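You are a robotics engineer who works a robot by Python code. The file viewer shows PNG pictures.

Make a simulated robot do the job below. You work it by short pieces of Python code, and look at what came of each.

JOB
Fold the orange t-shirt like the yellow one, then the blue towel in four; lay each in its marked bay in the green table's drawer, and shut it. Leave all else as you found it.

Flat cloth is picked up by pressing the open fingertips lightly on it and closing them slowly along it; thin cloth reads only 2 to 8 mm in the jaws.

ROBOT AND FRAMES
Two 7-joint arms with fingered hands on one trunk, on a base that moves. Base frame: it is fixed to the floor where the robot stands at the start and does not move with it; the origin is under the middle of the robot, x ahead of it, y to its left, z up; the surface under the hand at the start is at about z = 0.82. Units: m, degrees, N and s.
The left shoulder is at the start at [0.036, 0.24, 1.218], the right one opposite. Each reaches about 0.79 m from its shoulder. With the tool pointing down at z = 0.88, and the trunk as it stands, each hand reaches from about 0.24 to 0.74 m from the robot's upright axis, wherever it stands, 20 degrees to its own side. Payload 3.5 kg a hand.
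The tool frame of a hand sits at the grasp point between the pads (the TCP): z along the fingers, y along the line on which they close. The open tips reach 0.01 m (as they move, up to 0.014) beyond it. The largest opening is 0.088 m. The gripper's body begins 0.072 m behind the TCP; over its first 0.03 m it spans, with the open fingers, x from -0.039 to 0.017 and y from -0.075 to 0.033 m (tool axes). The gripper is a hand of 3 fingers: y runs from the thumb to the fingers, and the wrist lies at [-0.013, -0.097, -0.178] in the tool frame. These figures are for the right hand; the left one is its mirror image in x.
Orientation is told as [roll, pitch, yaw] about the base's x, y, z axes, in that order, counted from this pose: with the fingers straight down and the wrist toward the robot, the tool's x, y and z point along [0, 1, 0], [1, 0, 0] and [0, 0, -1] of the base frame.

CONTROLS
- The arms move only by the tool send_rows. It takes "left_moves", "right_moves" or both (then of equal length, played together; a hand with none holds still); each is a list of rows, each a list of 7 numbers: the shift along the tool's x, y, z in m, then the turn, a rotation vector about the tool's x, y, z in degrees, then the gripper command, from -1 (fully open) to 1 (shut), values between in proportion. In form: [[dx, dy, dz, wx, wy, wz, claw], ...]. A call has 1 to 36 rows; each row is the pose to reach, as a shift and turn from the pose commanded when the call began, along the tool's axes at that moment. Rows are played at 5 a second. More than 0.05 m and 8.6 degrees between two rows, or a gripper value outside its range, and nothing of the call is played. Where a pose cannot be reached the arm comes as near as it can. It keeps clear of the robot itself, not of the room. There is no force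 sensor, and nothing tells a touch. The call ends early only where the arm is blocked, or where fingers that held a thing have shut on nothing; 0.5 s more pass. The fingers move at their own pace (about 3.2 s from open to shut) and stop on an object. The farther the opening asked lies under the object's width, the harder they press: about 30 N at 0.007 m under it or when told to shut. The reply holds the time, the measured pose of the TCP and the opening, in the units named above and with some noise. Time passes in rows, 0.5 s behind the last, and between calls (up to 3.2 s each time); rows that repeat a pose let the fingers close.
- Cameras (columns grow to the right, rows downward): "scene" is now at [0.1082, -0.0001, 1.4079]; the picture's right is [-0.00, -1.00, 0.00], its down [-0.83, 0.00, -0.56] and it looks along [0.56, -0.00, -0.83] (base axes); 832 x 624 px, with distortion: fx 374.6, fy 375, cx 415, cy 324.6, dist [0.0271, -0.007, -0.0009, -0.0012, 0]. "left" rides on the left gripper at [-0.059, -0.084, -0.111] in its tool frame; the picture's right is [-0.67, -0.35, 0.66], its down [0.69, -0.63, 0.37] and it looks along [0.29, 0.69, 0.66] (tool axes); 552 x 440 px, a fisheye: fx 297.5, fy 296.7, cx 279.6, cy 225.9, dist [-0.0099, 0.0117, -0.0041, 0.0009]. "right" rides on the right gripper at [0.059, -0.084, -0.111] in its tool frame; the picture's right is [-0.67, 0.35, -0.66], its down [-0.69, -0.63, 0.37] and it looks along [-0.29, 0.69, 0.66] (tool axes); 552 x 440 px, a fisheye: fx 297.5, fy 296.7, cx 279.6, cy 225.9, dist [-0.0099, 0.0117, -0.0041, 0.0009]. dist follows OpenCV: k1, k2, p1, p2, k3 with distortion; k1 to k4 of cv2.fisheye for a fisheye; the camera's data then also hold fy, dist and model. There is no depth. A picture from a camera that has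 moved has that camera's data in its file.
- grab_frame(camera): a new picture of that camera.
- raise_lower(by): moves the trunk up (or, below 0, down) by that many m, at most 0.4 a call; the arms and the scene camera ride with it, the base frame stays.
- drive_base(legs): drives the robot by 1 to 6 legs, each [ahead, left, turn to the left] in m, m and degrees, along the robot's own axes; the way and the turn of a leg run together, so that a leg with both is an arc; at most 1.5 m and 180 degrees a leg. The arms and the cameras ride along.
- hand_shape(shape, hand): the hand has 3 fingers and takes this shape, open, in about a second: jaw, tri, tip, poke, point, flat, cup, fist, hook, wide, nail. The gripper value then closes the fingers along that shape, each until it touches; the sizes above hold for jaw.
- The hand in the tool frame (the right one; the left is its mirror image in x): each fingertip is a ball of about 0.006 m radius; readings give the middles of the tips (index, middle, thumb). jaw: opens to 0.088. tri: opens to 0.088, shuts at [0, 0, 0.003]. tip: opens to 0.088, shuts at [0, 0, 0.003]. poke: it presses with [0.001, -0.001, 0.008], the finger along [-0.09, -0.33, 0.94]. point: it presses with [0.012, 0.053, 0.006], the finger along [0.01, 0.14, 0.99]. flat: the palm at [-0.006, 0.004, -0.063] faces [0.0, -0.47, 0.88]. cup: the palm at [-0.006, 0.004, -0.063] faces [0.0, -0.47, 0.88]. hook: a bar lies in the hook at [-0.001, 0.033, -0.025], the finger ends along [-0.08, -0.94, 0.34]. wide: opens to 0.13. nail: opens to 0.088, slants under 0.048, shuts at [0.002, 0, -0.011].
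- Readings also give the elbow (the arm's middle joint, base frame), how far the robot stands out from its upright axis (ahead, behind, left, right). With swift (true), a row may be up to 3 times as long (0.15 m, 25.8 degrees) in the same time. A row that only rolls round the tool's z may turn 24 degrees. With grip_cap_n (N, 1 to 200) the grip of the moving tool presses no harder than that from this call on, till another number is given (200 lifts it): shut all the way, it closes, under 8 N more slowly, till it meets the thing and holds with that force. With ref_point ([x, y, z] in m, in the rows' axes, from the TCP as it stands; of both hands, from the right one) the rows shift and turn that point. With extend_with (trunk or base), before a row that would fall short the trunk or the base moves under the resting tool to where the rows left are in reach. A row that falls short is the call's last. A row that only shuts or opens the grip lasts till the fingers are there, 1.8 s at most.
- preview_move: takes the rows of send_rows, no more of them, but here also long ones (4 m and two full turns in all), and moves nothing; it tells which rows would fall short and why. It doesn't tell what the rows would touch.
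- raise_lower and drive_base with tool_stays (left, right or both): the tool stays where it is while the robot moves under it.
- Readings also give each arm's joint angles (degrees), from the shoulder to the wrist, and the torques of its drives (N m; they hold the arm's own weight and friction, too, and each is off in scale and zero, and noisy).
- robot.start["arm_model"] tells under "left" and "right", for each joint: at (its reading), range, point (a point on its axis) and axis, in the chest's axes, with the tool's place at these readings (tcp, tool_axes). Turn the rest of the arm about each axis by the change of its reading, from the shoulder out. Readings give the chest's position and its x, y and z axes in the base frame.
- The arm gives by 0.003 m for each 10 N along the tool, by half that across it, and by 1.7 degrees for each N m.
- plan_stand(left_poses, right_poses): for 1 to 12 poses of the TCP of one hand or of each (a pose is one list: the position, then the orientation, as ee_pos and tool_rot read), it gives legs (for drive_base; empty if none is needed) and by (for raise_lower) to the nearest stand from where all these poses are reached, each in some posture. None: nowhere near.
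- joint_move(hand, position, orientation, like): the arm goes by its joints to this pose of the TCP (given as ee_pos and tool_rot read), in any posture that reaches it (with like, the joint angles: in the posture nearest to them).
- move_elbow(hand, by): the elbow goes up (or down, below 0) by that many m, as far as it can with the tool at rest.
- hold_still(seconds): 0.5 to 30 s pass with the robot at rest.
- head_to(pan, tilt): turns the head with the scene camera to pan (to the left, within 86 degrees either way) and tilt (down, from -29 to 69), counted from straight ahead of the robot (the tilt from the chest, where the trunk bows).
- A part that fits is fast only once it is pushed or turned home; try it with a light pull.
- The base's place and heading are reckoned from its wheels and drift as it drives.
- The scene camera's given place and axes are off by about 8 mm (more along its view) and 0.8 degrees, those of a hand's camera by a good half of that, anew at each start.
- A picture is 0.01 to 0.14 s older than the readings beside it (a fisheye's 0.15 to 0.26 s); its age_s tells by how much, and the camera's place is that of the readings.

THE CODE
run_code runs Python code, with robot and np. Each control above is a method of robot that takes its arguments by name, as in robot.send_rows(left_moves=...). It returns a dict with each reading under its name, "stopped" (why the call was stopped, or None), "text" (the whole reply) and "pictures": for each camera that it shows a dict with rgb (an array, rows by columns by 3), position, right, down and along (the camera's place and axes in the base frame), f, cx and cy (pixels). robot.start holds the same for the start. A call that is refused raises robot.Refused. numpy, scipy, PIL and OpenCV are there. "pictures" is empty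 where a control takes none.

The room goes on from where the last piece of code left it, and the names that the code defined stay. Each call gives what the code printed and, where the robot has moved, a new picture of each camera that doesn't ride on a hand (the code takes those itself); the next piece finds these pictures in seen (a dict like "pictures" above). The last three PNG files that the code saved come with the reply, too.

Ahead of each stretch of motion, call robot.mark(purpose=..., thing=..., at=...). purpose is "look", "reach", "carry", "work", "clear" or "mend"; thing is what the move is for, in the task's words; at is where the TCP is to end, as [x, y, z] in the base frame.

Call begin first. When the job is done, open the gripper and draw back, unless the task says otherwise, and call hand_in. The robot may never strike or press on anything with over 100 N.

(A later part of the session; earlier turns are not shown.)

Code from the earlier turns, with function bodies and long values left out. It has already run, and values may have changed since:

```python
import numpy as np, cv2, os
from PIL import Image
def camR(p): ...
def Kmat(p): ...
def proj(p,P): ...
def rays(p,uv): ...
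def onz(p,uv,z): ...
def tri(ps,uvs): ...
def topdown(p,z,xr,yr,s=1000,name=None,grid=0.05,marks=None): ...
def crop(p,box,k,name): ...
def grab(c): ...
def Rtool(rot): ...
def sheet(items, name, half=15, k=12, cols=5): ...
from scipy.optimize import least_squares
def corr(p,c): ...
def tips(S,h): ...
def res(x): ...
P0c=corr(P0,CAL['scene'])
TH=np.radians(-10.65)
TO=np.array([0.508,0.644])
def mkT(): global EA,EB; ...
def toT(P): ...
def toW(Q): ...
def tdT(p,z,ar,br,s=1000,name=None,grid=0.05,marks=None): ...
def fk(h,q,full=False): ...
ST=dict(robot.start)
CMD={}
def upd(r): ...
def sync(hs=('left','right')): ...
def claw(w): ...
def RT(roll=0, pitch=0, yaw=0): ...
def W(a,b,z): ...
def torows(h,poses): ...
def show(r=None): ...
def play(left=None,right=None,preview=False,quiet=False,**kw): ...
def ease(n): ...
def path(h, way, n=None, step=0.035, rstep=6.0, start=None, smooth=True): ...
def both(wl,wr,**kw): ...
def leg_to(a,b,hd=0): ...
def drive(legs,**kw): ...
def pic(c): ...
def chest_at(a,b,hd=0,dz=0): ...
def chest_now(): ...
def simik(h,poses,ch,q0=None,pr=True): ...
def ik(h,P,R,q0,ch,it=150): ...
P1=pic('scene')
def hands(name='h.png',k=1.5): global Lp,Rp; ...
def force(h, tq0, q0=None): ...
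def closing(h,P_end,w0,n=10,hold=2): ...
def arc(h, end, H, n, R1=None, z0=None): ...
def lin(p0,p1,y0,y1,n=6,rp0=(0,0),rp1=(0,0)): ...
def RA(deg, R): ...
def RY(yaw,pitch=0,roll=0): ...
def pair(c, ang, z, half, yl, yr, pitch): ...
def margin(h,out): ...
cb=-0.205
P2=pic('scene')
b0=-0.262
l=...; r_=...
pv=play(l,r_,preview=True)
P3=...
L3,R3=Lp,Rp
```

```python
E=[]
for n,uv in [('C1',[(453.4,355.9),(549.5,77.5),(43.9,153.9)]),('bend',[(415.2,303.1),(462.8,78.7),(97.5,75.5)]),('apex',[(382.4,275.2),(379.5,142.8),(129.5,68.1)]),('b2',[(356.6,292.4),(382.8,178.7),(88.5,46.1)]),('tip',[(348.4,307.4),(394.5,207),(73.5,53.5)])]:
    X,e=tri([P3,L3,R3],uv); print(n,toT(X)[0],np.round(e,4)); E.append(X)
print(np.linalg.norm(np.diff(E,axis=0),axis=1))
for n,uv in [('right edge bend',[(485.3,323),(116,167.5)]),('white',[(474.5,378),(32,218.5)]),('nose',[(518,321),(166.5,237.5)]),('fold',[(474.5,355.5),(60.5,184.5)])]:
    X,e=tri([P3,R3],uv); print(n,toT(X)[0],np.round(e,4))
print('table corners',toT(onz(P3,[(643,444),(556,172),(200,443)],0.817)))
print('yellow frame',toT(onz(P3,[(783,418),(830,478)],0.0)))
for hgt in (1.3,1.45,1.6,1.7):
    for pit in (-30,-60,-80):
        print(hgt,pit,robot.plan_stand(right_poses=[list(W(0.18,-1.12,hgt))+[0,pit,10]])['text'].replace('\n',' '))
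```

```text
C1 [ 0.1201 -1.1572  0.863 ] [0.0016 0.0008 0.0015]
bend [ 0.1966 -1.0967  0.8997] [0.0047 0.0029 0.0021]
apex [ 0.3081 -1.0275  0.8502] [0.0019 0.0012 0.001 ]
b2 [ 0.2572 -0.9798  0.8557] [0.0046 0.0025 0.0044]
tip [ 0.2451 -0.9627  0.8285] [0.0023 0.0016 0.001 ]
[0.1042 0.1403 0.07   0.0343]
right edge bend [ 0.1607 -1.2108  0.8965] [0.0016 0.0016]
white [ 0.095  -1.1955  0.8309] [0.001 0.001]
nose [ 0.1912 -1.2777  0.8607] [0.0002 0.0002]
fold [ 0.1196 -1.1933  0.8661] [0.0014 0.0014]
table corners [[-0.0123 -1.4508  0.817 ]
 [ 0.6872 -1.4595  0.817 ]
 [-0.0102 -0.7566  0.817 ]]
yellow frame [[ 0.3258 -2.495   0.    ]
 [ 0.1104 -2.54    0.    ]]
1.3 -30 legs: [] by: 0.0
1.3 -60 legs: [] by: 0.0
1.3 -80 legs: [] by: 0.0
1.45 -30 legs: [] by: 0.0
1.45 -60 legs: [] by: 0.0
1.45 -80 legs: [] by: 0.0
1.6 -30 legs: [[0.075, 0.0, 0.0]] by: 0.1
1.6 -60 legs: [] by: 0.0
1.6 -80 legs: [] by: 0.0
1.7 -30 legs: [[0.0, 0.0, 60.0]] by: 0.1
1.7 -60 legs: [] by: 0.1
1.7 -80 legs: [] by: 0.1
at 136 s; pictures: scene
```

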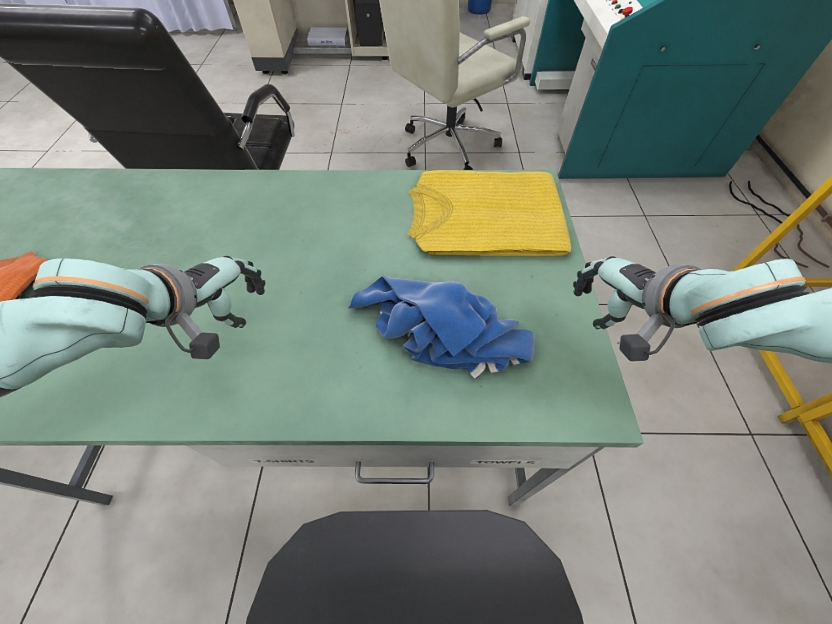

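```python
from scipy.ndimage import gaussian_filter1d, map_coordinates
ZT=0.817
def edges(p):
    im=p['rgb'].astype(float); out=[]
    def scan(kind,s,c0,sgn):
        t=np.arange(-0.04,0.04,0.0005)*sgn   # from the top outward
        Q=np.c_[c0+t,np.full(len(t),s)] if kind=='a' else np.c_[np.full(len(t),s),c0+t]
        uv=proj(p,toW(np.c_[Q,np.full(len(t),ZT)]))
        if uv.min()<2 or uv[:,0].max()>829 or uv[:,1].max()>621: return
        C=np.stack([map_coordinates(im[...,k],[uv[:,1],uv[:,0]],order=1) for k in range(3)],1)
        c=C[:10].mean(0)
        if not(c[1]-c[0]>18 and 5<c[1]-c[2]<32 and 120<c[1]<190): return
        d=np.linalg.norm(C-c,axis=1); i=np.argmax(d>24)
        if i>20: out.append((kind,c0,s,c0+t[i],toW([*Q[i],ZT])[0]))
    for b in np.arange(-1.42,-0.03,0.02): scan('a',b,0,-1); scan('a',b,0.705,1)
    for a in np.arange(0.04,0.68,0.02): scan('b',a,0,1); scan('b',a,-1.47,-1)
    return out
def med(o,k,c): 
    v=[e[3] for e in o if e[0]==k and e[1]==c]; return (round(float(np.median(v)),4),len(v)) if v else None
for nm,p_ in(('P0',P0c),('P1',P1),('P3',P3)):
    o=edges(p_); print(nm,[med(o,k,c) for k,c in(('a',0),('a',0.705),('b',0),('b',-1.47))])
REF={('a',0):-0.003,('a',0.705):0.704,('b',0):-0.005,('b',-1.47):-1.467}
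def reg(p):
    global TH,TO
    o=edges(p); X=np.array([e[4][:2] for e in o]); isa=np.array([e[0]=='a' for e in o]); ref=np.array([REF[e[0],e[1]] for e in o])
    c=TO+0.2*EA+float(np.median([(e[4][:2]-TO)@EB for e in o]))*EB
    wt=np.array([0.35 if e[1]==0.705 else 1 for e in o])
    def fr(x):
        R=np.array([[np.cos(x[2]),-np.sin(x[2])],[np.sin(x[2]),np.cos(x[2])]]); return c+R@(TO-c)+x[0]*EA+x[1]*EB,R@EA,R@EB
    def f(x):
        O,A,B=fr(x); return np.r_[(np.where(isa,(X-O)@A,(X-O)@B)-ref)*wt,0.01*x]
    s=least_squares(f,np.zeros(3),loss='cauchy',f_scale=0.003)
    TO=fr(s.x)[0]; TH+=s.x[2]; mkT(); print('reg',s.x[:2].round(4),np.degrees(s.x[2]).round(2),'n',isa.sum(),(~isa).sum())
reg(P3); o=edges(P3); print([med(o,k,c) for k,c in(('a',0),('a',0.705),('b',0),('b',-1.47))])
print(toT(E)); show()
```

```text
P0 [(-0.003, 39), (0.707, 44), (-0.0027, 26), None]
P1 [(-0.004, 34), (0.7075, 44), (-0.006, 25), None]
P3 [(-0.007, 48), (0.7, 53), None, (-1.4543, 14)]
reg [-0.0038  0.0125] -0.25 n 101 14
[(-0.0025, 47), (0.7025, 52), None, (-1.4665, 16)]
[[ 0.1253 -1.17    0.863 ]
 [ 0.2016 -1.1092  0.8997]
 [ 0.3128 -1.0394  0.8502]
 [ 0.2616 -0.992   0.8557]
 [ 0.2495 -0.9749  0.8285]]
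left T [ 0.1352 -0.8721  0.9892] err [0. 0. 0.] w 0.0396 q [27.0, 70.6, -30.9, 134.0, 58.5, -74.4, 71.4] tq [7.14, 6.2, 5.16, 1.7, -0.31, 0.14, -0.01] elbowT [-0.156 -0.598  1.129]
right T [ 0.1344 -1.3521  0.9894] err [0. 0. 0.] w 0.0393 q [52.6, 87.9, -65.5, 136.3, 46.7, -57.2, 87.7] tq [5.62, 6.49, 5.33, 0.96, -0.22, -0.06, -0.02] elbowT [-0.134 -1.629  1.235]
t 136.3 base T [-0.2943 -1.1052] 0.9 chest [0.0057, -0.3747, 1.2196] [-0.295, 0.159] stopped None
at 136 s; pictures: none, as the robot has not moved
```

```python
l,r_=both([(W(0.235,-0.96,0.93),RY(-8,-3),claw(0.055)),(W(0.258,-0.985,0.895),RY(-5,0))],[(W(0.09,-1.24,0.93),RY(10,-42),claw(0.045)),(W(0.098,-1.17,0.88),RY(3,-55))],step=0.025)
pv=play(l,r_,preview=True); o=simik('right',r_[3::4]+r_[-1:],chest_now())
if 'every row' in pv['text']:
    robot.mark(purpose='reach',thing='blue towel corners',at=W(0.148,-1.172,0.877).tolist())
    r=play(l,r_); hands()
```

```text
every row is in reach
right [ 0.094 -1.273  0.95 ] e 0.000 [ 27.  64. -64. 142.  -1. -82. 109.] elb [-0.14 -1.6   1.09]
right [ 0.095 -1.183  0.89 ] e 0.000 [ 21.  34. -75. 116. -39. -93. 122.] elb [-0.16 -1.49  0.97]
right [ 0.098 -1.17   0.88 ] e 0.000 [ 21.  30. -76. 110. -42. -94. 125.] elb [-0.16 -1.47  0.96]
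left T [ 0.2584 -0.9859  0.895 ] err [ 0.0003 -0.001   0.    ] w 0.0529 q [48.8, 34.5, -48.0, 92.9, 52.5, -86.0, 76.4] tq [11.35, 2.93, 5.18, 3.07, -0.25, 0.09, -0.01] elbowT [-0.028 -0.749  1.057]
right T [ 0.0981 -1.1703  0.8798] err [ 0.0001 -0.0003 -0.0002] w 0.0439 q [17.6, 29.7, -72.9, 110.6, -45.9, -90.0, 121.8] tq [4.05, 1.56, 2.8, 5.58, -0.51, -0.18, -0.02] elbowT [-0.172 -1.469  0.953]
t 138.6 base T [-0.2943 -1.105 ] 0.9 chest [0.0062, -0.3758, 1.2199] [-0.295, 0.159] stopped None
at 139 s; pictures: scene, h.png
```

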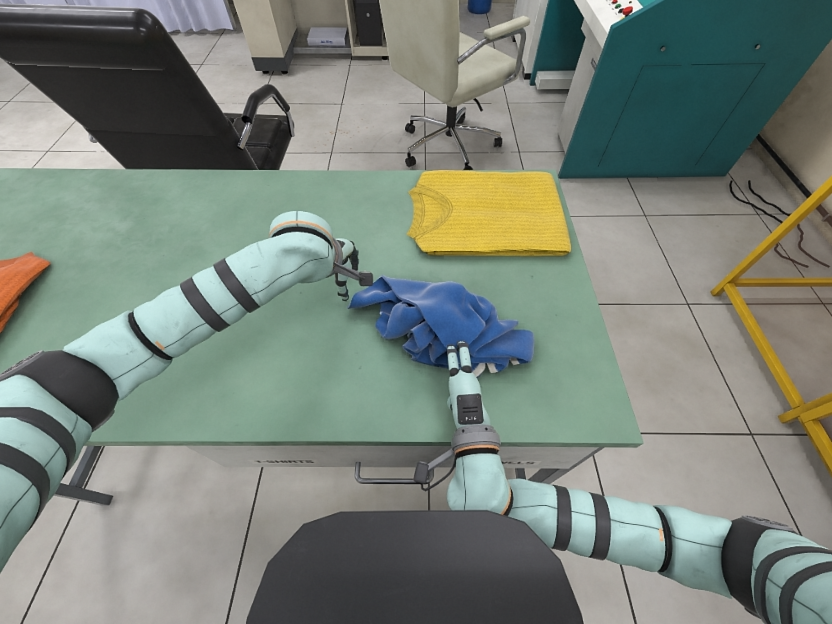

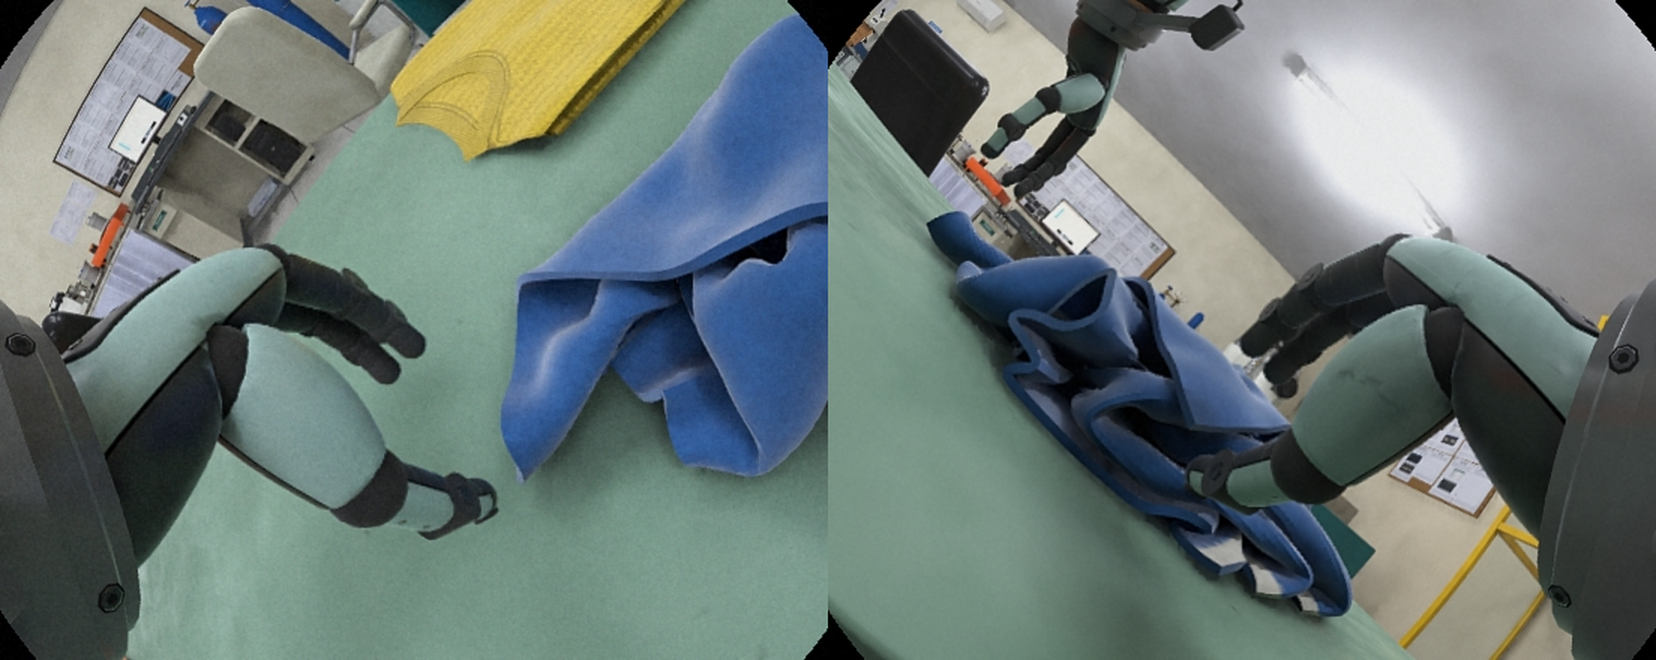

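```python
crop(Lp,(310,150,480,340),6,'a.png'); crop(Rp,(50,120,360,420),4,'b.png')
X,e=tri([P3,L3,R3,Rp],[(453.4,355.9),(549.5,77.5),(43.9,153.9),(241,284)]); print(toT(X),e)
X,e=tri([P3,L3,Lp],[(348.4,307.4),(394.5,207),(347.5,321)]); print(toT(X),e)
print(toT(tips(ST,'right')))
```

```text
[[ 0.1252 -1.1699  0.8634]] [0.0016718252904883537, 0.0010405410689728995, 0.0012225844132927185, 0.0004421097486704415]
[[ 0.2525 -0.9753  0.8239]] [0.0010358698579297782, 0.0009440150061311048, 0.00111871195052341]
[[ 0.1167 -1.1643  0.902 ]
 [ 0.118  -1.1792  0.9004]
 [ 0.0827 -1.1715  0.8545]]
at 139 s; pictures: a.png, b.png
```

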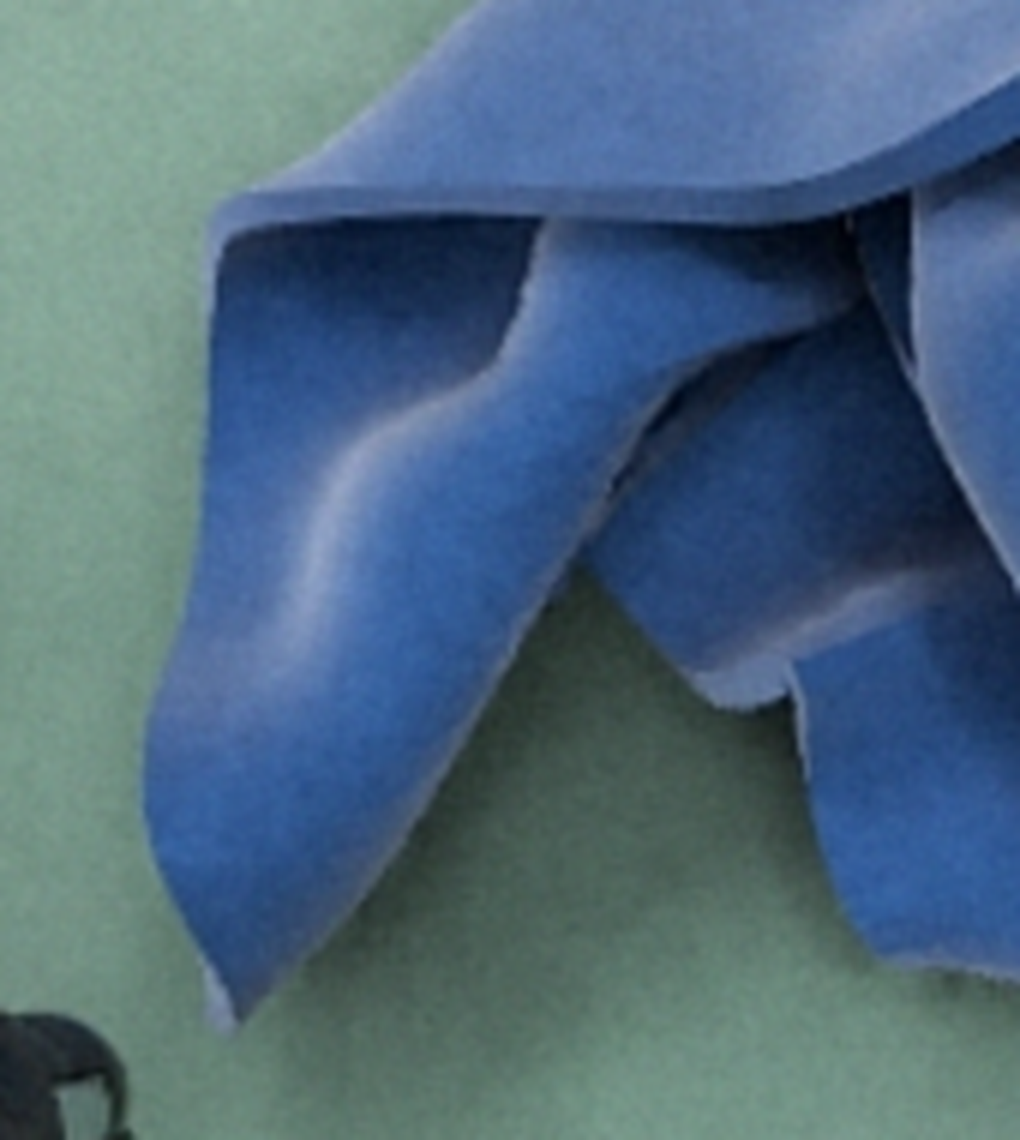

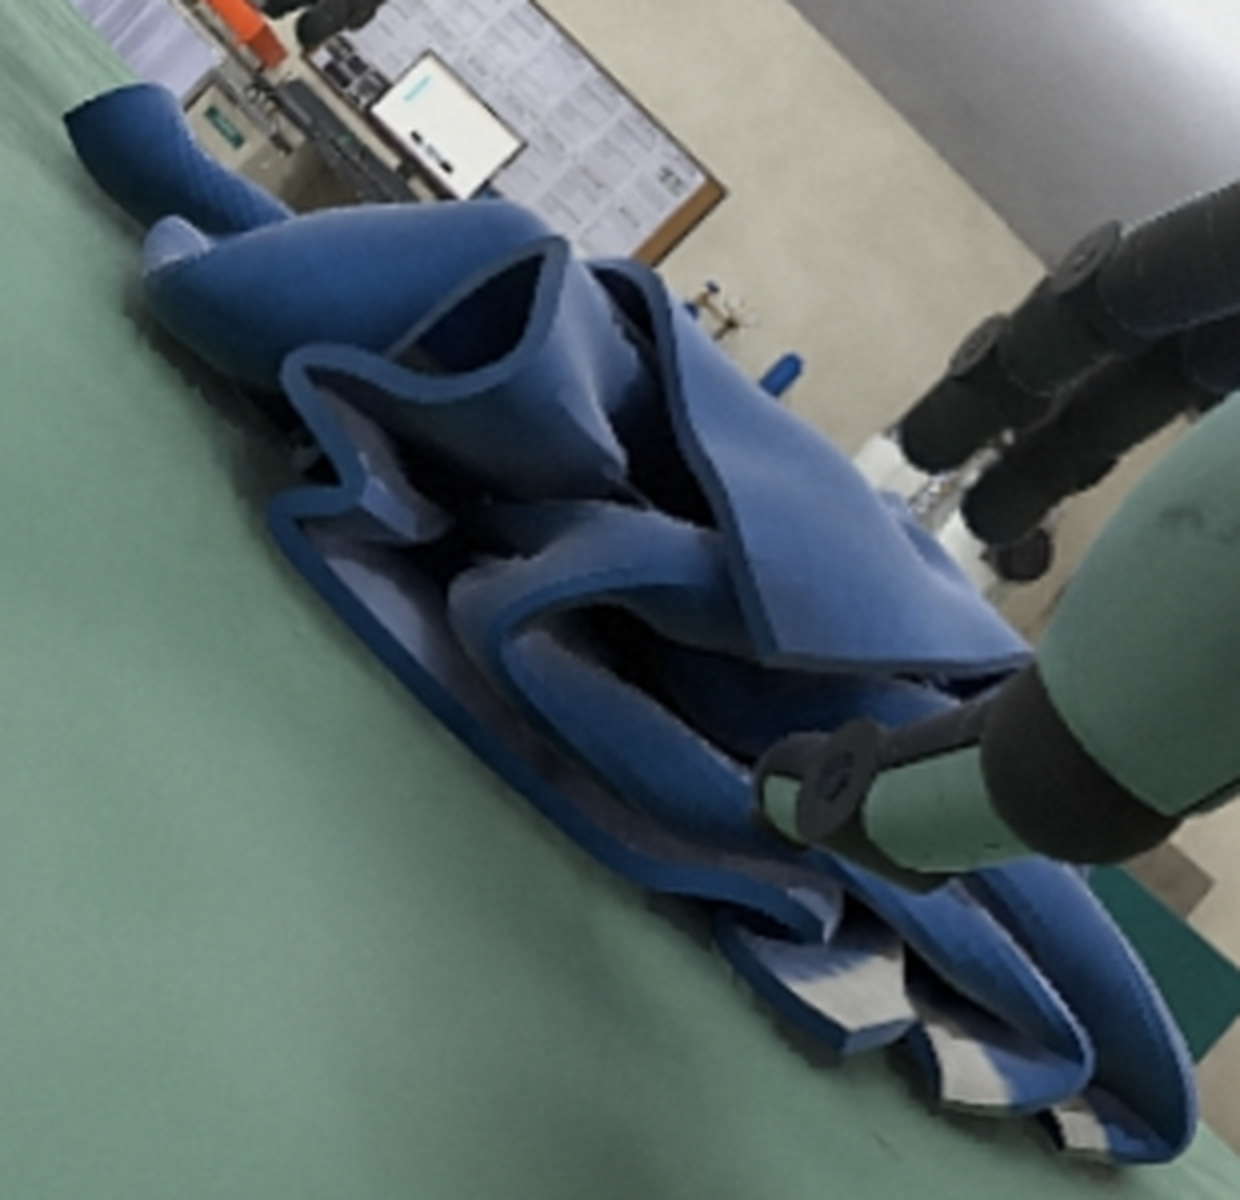

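```python
print(sorted(os.listdir('pics'))[:200])
```

```text
['000_left.json', '000_left.png', '000_right.json', '000_right.png', '000_scene.json', '000_scene.png', '001_scene.json', '001_scene.png', '002_left.json', '002_left.png', '003_right.json', '003_right.png', '016_scene.json', '016_scene.png', '019_scene.json', '019_scene.png', '021_scene.json', '021_scene.png', '022_left.json', '022_left.png', '023_right.json', '023_right.png', '024_scene.json', '024_scene.png', '026_left.json', '026_left.png', '027_right.json', '027_right.png', '028_scene.json', '028_scene.png', '030_left.json', '030_left.png', '031_right.json', '031_right.png', '032_scene.json', '032_scene.png', '034_left.json', '034_left.png', '035_right.json', '035_right.png', '037_left.json', '037_left.png', '038_right.json', '038_right.png', '039_scene.json', '039_scene.png', '042_scene.json', '042_scene.png', '043_left.json', '043_left.png', '044_right.json', '044_right.png', '045_scene.json', '045_scene.png', '048_scene.json', '048_scene.png', '049_left.json', '049_left.png', '050_right.json', '050_right.png', '051_scene.json', '051_scene.png', '054_scene.json', '054_scene.png', '055_left.json', '055_left.png', '056_right.json', '056_right.png', '057_scene.json', '057_scene.png', '060_scene.json', '060_scene.png', '062_scene.json', '062_scene.png', '065_scene.json', '065_scene.png', '066_left.json', '066_left.png', '067_right.json', '067_right.png', '068_scene.json', '068_scene.png', '070_scene.json', '070_scene.png', '071_left.json', '071_left.png', '072_right.json', '072_right.png', '073_scene.json', '073_scene.png', '076_left.json', '076_left.png', '077_right.json', '077_right.png', '079_left.json', '079_left.png', '080_right.json', '080_right.png', '081_scene.json', '081_scene.png', '082_scene.json',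 '082_scene.png', '085_scene.json', '085_scene.png', '086_left.json', '086_left.png', '087_right.json', '087_right.png', '088_scene.json', '088_scene.png', '090_scene.json', '090_scene.png', '093_scene.json', '093_scene.png', '094_left.json', '094_left.png', '095_right.json', '095_right.png', '096_scene.json', '096_scene.png', '098_scene.json', '098_scene.png', '099_left.json', '099_left.png', '100_right.json', '100_right.png', '101_scene.json', '101_scene.png', '104_scene.json', '104_scene.png', '105_left.json', '105_left.png', '106_right.json', '106_right.png', '107_scene.json', '107_scene.png', '111_left.json', '111_left.png', '112_right.json', '112_right.png', '113_scene.json', '113_scene.png', '115_left.json', '115_left.png', '116_right.json', '116_right.png', '118_left.json', '118_left.png', '119_right.json', '119_right.png', '120_scene.json', '120_scene.png', '122_left.json', '122_left.png', '123_right.json', '123_right.png', '124_scene.json', '124_scene.png', '127_left.json', '127_left.png', '128_right.json', '128_right.png', '129_scene.json', '129_scene.png', '130_scene.json', '130_scene.png', '132_scene.json', '132_scene.png', '133_left.json', '133_left.png', '134_right.json', '134_right.png', '135_scene.json', '135_scene.png', '138_scene.json', '138_scene.png', '139_left.json', '139_left.png', '140_right.json', '140_right.png', '141_scene.json', '141_scene.png', '144_scene.json', '144_scene.png', '145_left.json', '145_left.png', '146_right.json', '146_right.png', '147_scene.json', '147_scene.png', '150_scene.json', '150_scene.png', '151_left.json', '151_left.png', '152_right.json', '152_right.png', '153_scene.json', '153_scene.png', '155_scene.json', '155_scene.png']
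at 139 s; pictures: none, as the robot has not moved
```

```python
A=Image.open('pics/111_left.png').convert('RGB').crop((210,10,330,130)).resize((840,840),Image.LANCZOS)
B=Image.open('pics/115_left.png').convert('RGB').crop((195,0,315,120)).resize((840,840),Image.LANCZOS)
S_=Image.new('RGB',(1680,840)); S_.paste(A,(0,0)); S_.paste(B,(840,0)); S_.save('a.png')
```

```text
at 139 s; pictures: a.png
```

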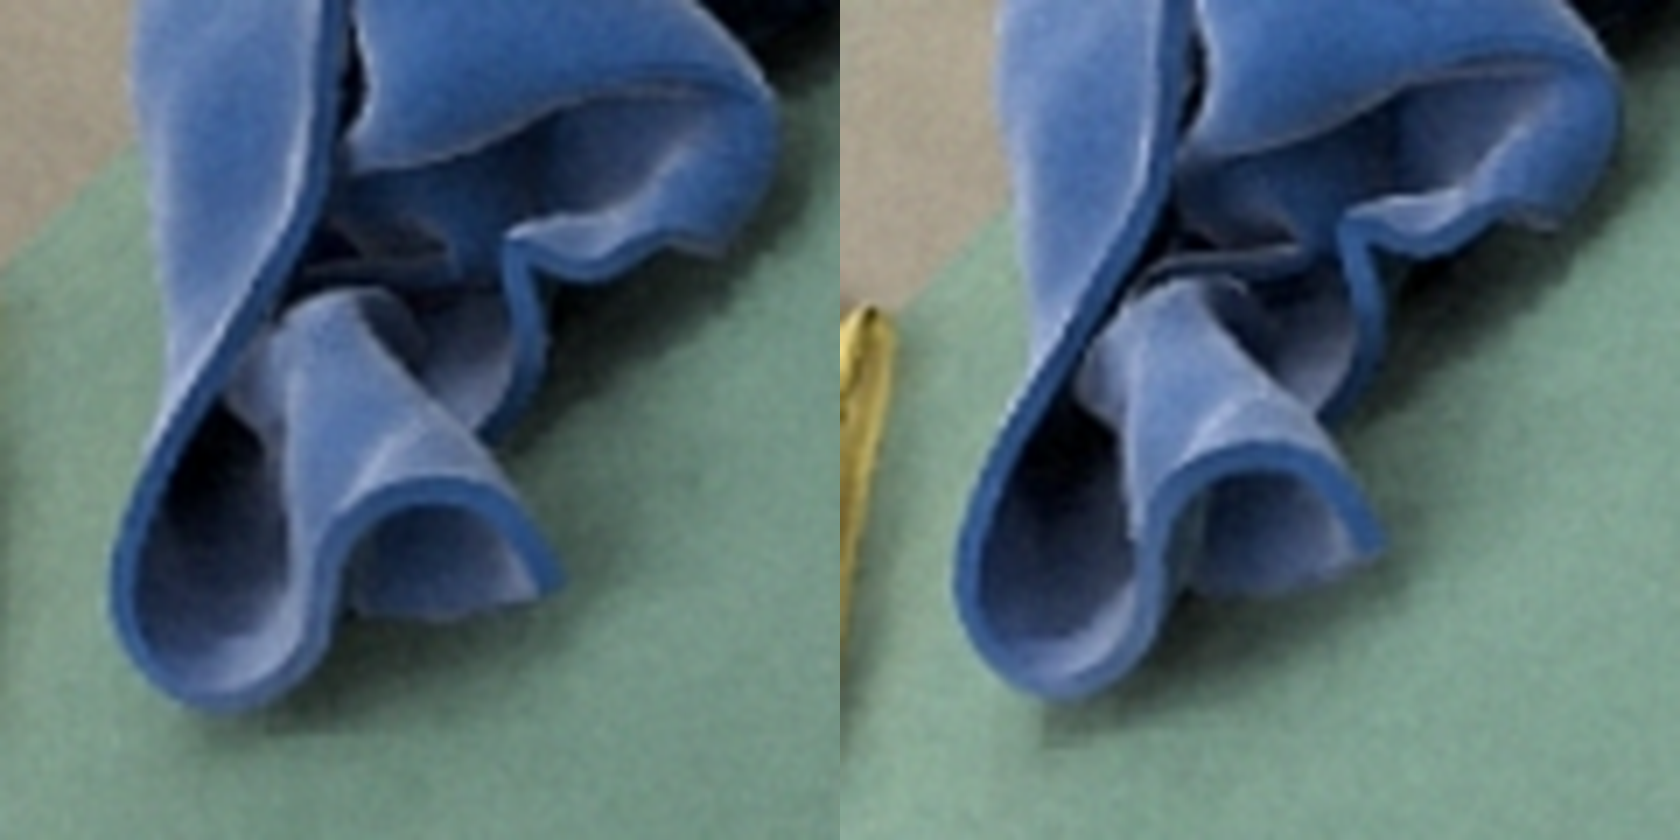

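```python
l=path('left',[(W(0.266,-0.996,0.865),RY(-14,0)),(W(0.266,-0.997,0.839),RY(-15,0))],n=8)
r_=path('right',[(W(0.125,-1.175,0.8785),),(W(0.15,-1.176,0.8785),)],n=8)
r=play(l,r_); hands('h1.png')
if all(np.linalg.norm(ST[h+'_ee_pos']-CMD[h][0])<0.005 for h in CMD):
    robot.mark(purpose='work',thing='blue towel corners',at=W(0.148,-1.176,0.878).tolist())
    l=path('left',[(W(0.263,-0.996,0.838),None,1.0)],n=11); r_=path('right',[(W(0.149,-1.176,0.878),None,1.0)],n=11)
    r=play(l+l[-1:],r_+r_[-1:]); hands('h2.png')
```

```text
left T [ 0.2661 -0.9979  0.8386] err [-0.     -0.0009 -0.0004] w 0.0529 q [47.7, 31.7, -51.8, 82.6, 48.9, -69.0, 60.0] tq [11.31, 2.6, 4.81, 3.26, -0.31, 0.12, 0.04] elbowT [-0.031 -0.762  1.045]
right T [ 0.1501 -1.1764  0.8779] err [ 0.     -0.0004 -0.0006] w 0.0439 q [23.2, 30.0, -69.8, 105.1, -42.3, -85.1, 123.0] tq [4.69, 1.93, 3.22, 5.24, -0.5, -0.29, 0.01] elbowT [-0.14  -1.467  0.963]
t 140.7 base T [-0.2943 -1.105 ] 0.9 chest [0.0065, -0.3759, 1.2195] [-0.295, 0.159] stopped None
left T [ 0.2634 -0.997   0.8375] err [ 0.0002 -0.001  -0.0005] w 0.006 q [47.3, 31.9, -51.8, 83.3, 48.6, -69.2, 60.3] tq [11.58, 2.83, 4.87, 3.22, -0.23, 0.08, -0.02] elbowT [-0.033 -0.76   1.044]
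right T [ 0.149  -1.1764  0.8775] err [-0.0001 -0.0004 -0.0005] w 0.0062 q [23.1, 30.0, -69.9, 105.2, -42.4, -85.1, 123.0] tq [4.8, 1.76, 3.07, 5.05, -0.46, -0.23, -0.01] elbowT [-0.141 -1.467  0.963]
t 145.7 base T [-0.2942 -1.105 ] 0.9 chest [0.0063, -0.3759, 1.2195] [-0.295, 0.159] stopped None
at 146 s; pictures: scene, h1.png, h2.png
```

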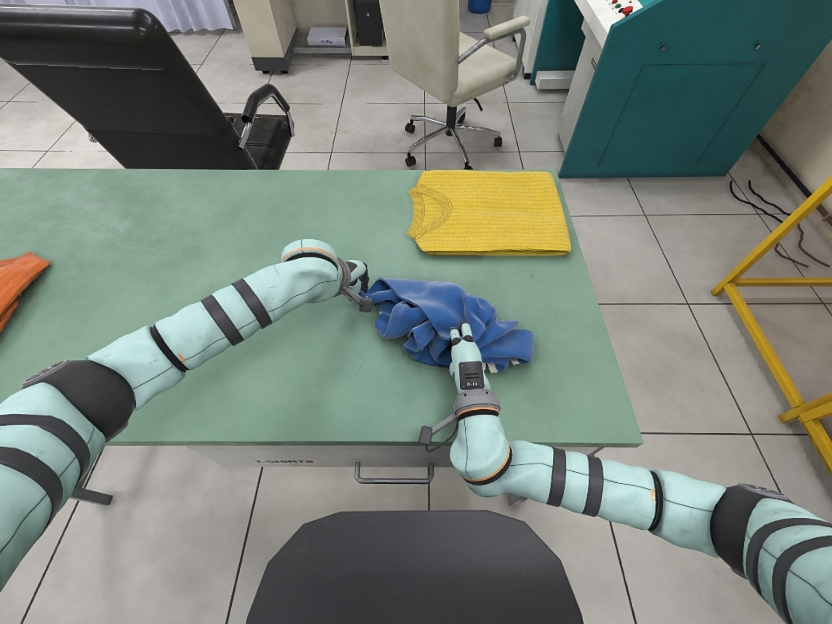

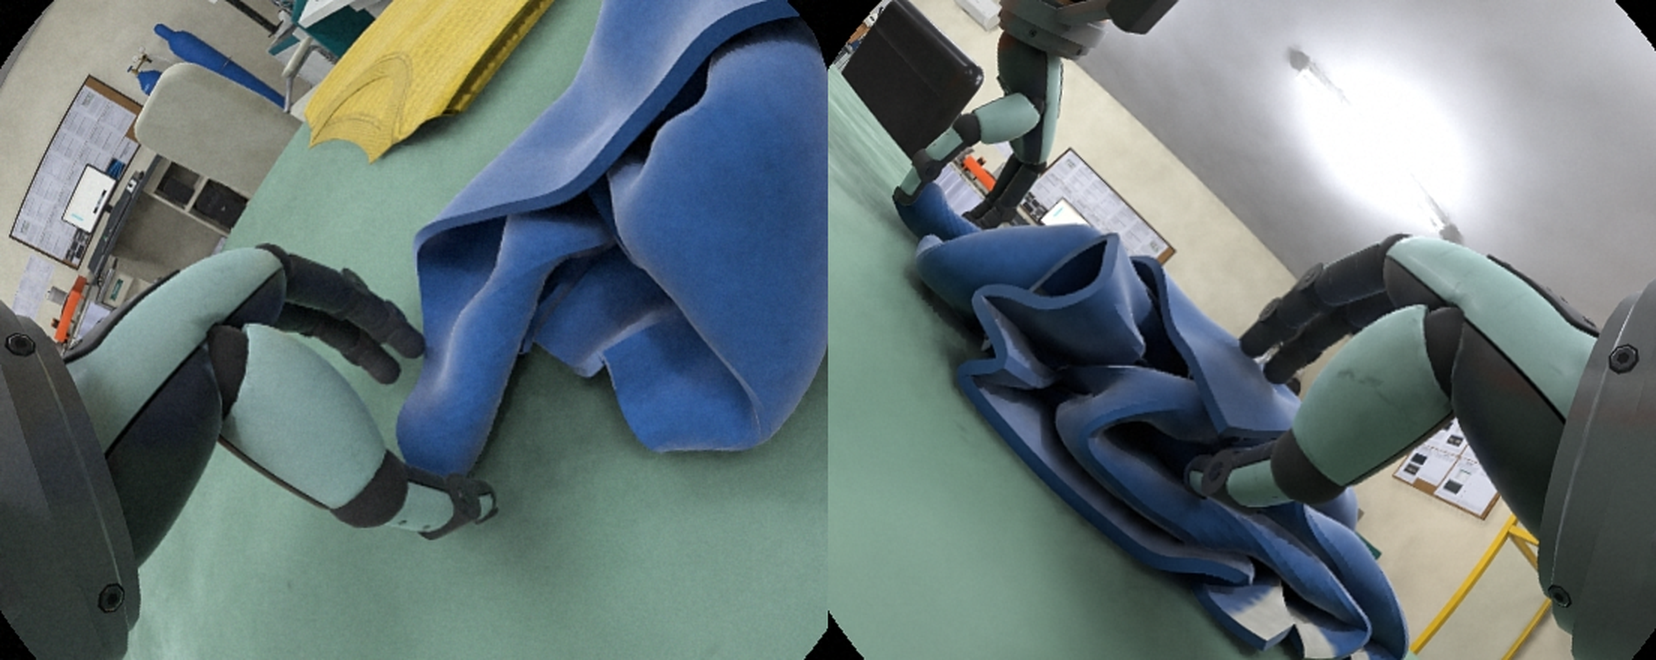

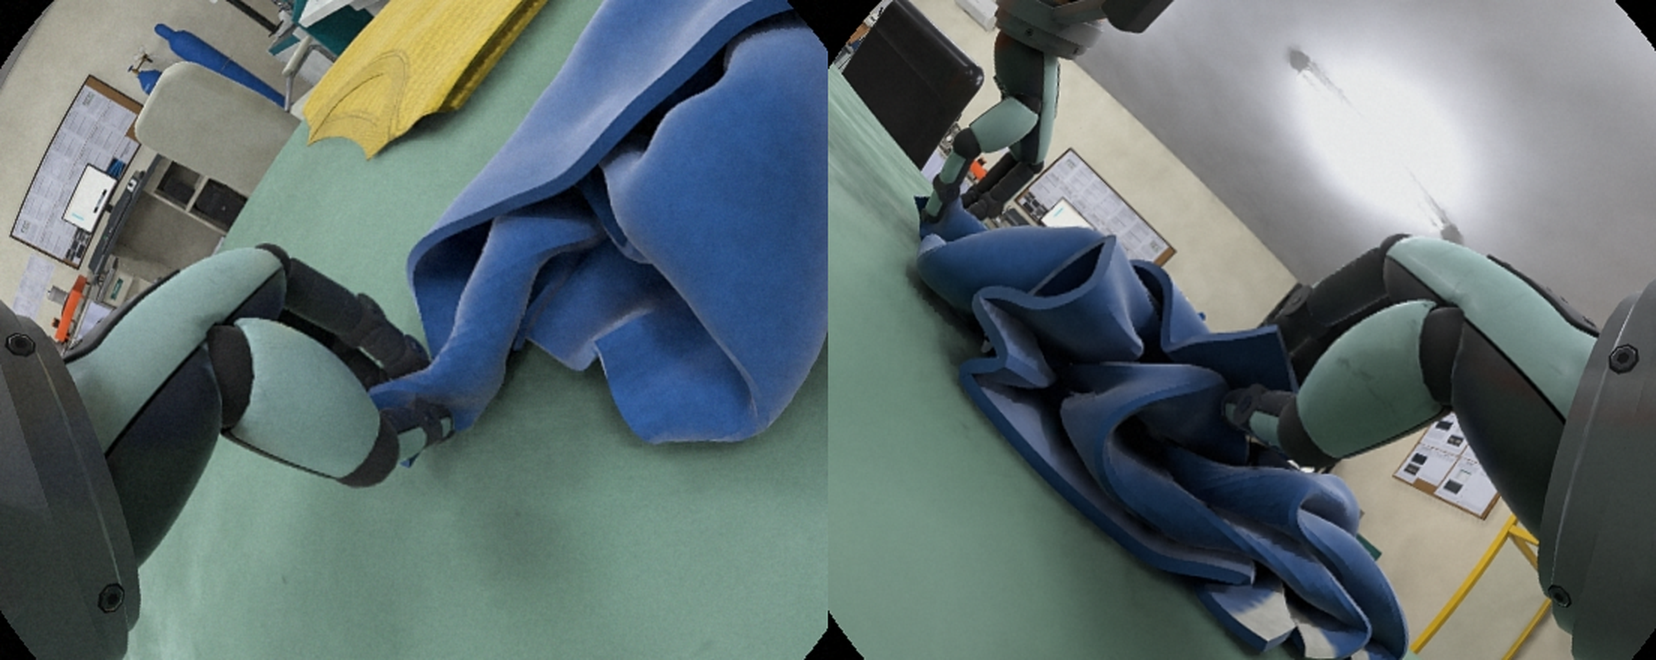

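```python
robot.mark(purpose='work',thing='blue towel',at=W(0.19,-1.23,1.12).tolist())
l,r_=both([(W(0.25,-0.985,0.90),RY(-15,-8)),(W(0.21,-0.95,1.02),RY(-15,-25)),(W(0.2,-0.93,1.12),RY(-15,-35))],[(W(0.155,-1.185,0.93),RY(5,-48)),(W(0.19,-1.215,1.03),RY(12,-38)),(W(0.2,-1.23,1.12),RY(15,-35))],step=0.025)
pv=play(l,r_,preview=True)
if 'every row' in pv['text']:
    r=play(l,r_); hands()
```

```text
every row is in reach
left T [ 0.2    -0.9314  1.1203] err [-0.0003 -0.0014  0.0003] w 0.0037 q [39.6, 61.1, -27.8, 135.2, 44.7, -77.4, 78.0] tq [7.88, 6.09, 5.6, 1.02, -0.66, -0.02, -0.01] elbowT [-0.098 -0.631  1.117]
right T [ 0.1998 -1.2305  1.1197] err [-0.0003 -0.0005 -0.0003] w 0.0055 q [49.7, 56.0, -39.3, 135.6, 42.5, -88.8, 89.7] tq [7.22, 5.01, 5.64, 1.51, -0.6, -0.07, 0.04] elbowT [-0.045 -1.554  1.124]
t 148.6 base T [-0.2943 -1.105 ] 0.9 chest [0.0067, -0.3758, 1.2187] [-0.295, 0.159] stopped None
at 149 s; pictures: scene, h.png
```

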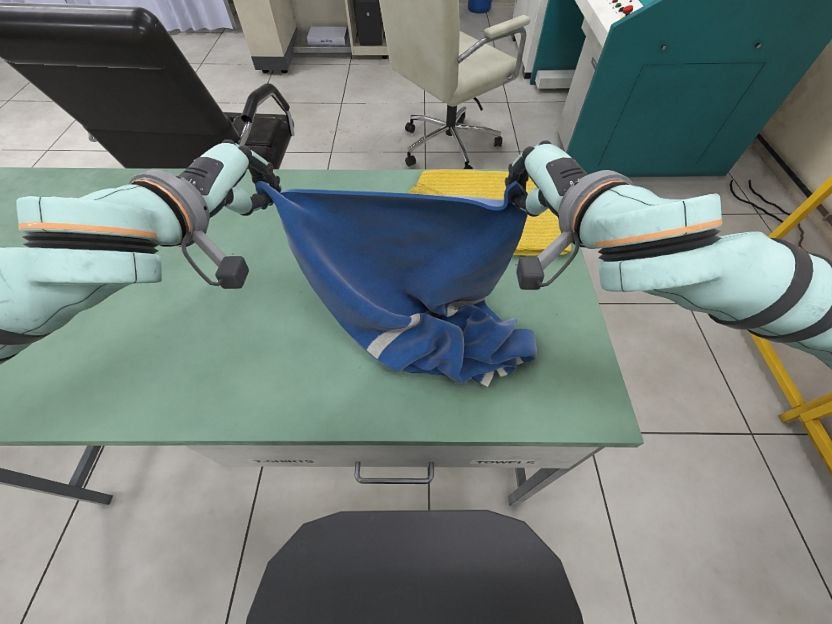

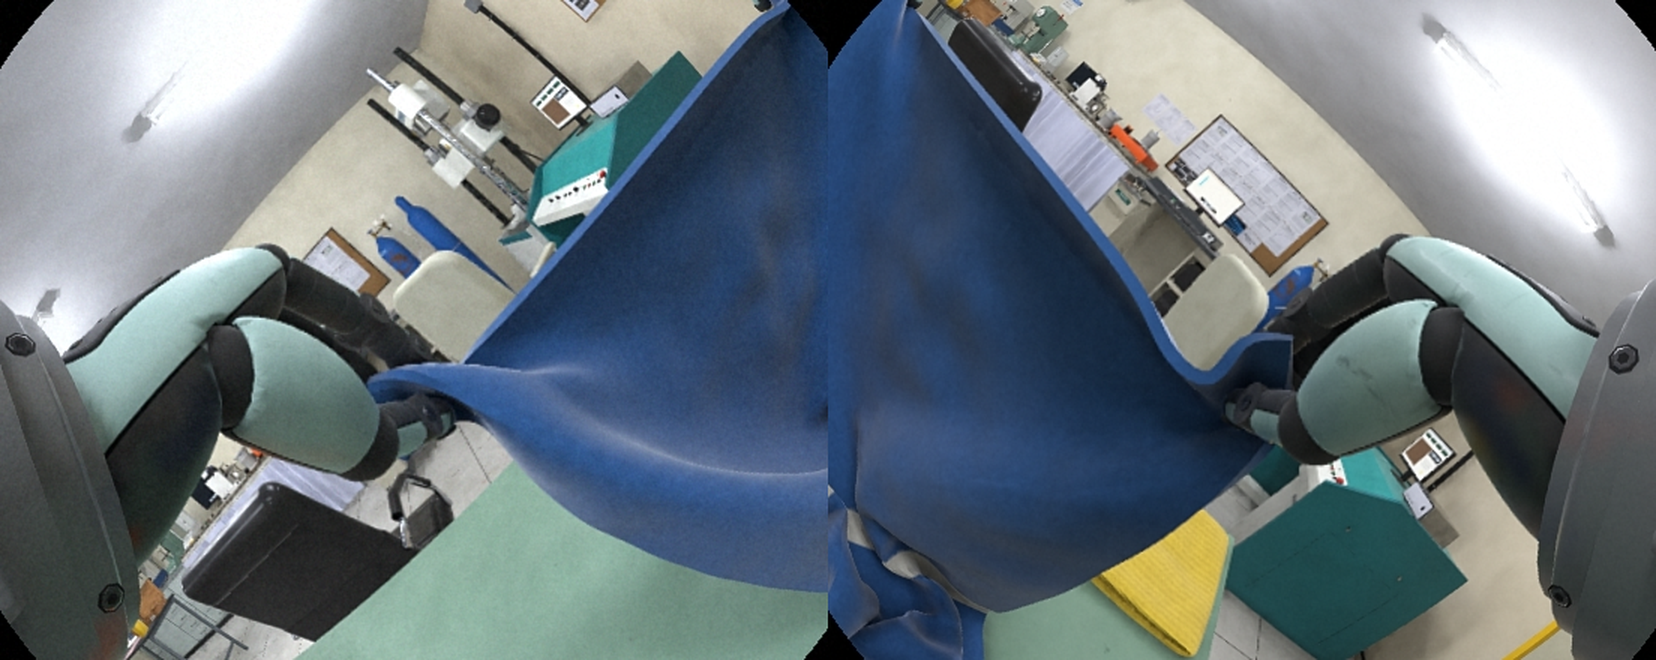

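```python
l,r_=both([(W(0.21,-0.935,1.25),RY(-15,-48)),(W(0.22,-0.942,1.42),RY(-15,-62))],[(W(0.21,-1.243,1.25),RY(15,-48)),(W(0.22,-1.256,1.42),RY(15,-62))],step=0.028)
pv=play(l,r_,preview=True)
if 'every row' in pv['text']:
    r=play(l,r_); hands()
```

```text
every row is in reach
left T [ 0.2206 -0.9443  1.4201] err [ 0.0001 -0.0024  0.0001] w 0.0032 q [72.2, 59.9, -17.3, 123.0, 54.9, -80.9, 74.3] tq [9.51, 4.39, 5.09, -1.04, -0.9, -0.19, -0.02] elbowT [-0.022 -0.668  1.232]
right T [ 0.2203 -1.2564  1.4194] err [ 0.0002 -0.0005 -0.0006] w 0.0053 q [75.3, 62.3, -22.3, 124.4, 53.4, -82.6, 80.5] tq [7.83, 5.06, 5.34, -1.43, -0.75, -0.32, -0.04] elbowT [-0.016 -1.548  1.248]
t 153.4 base T [-0.2943 -1.105 ] 0.9 chest [0.0068, -0.3761, 1.2197] [-0.295, 0.159] stopped None
at 153 s; pictures: scene, h.png
```

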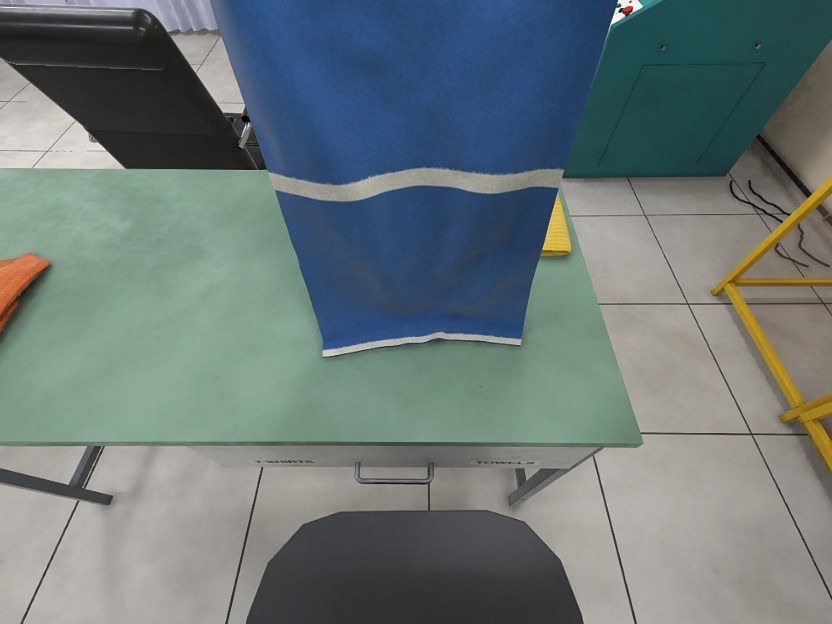

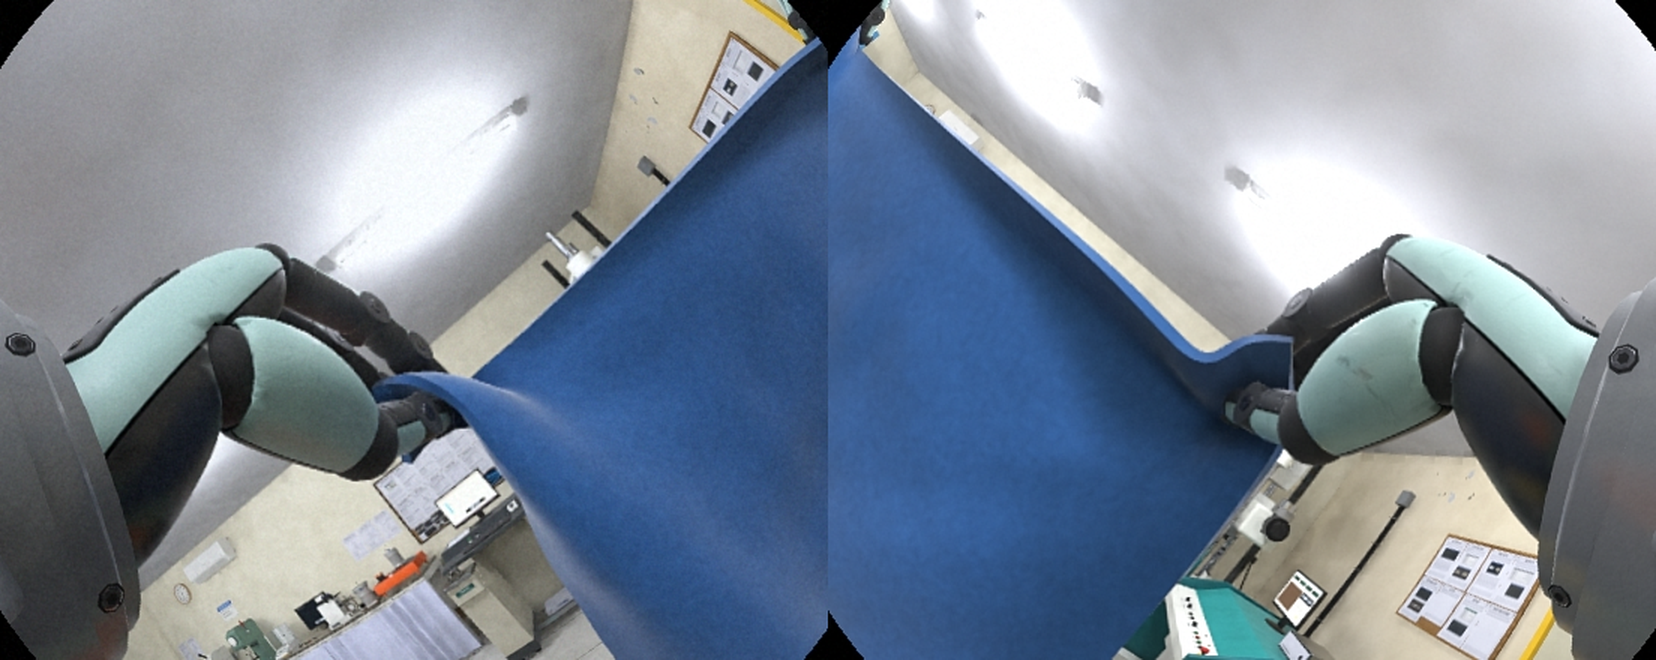

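```python
P4=pic('scene')
r=upd(robot.raise_lower(by=0.12)); sync(); show(); print(ST['chest axes'])
P5=pic('scene'); hands()
```

```text
left T [ 0.2215 -0.9441  1.5386] err [0. 0. 0.] w 0.0032 q [66.3, 52.8, -15.1, 119.8, 51.3, -79.4, 67.9] tq [10.94, 5.25, 5.25, -0.87, -0.78, -0.15, -0.04] elbowT [-0.029 -0.686  1.332]
right T [ 0.2212 -1.257   1.5381] err [0. 0. 0.] w 0.0053 q [67.7, 51.7, -16.5, 121.0, 50.3, -83.7, 71.4] tq [8.89, 6.12, 5.83, -0.62, -0.71, -0.14, -0.06] elbowT [-0.014 -1.52   1.335]
t 157.9 base T [-0.2943 -1.105 ] 0.9 chest [-0.0119, -0.3726, 1.3426] [-0.415, 0.039] stopped None
[[0.984, -0.1778, -0.0075], [0.1778, 0.9841, 0.0], [0.0074, -0.0013, 1.0]]
at 158 s; pictures: scene, h.png
```

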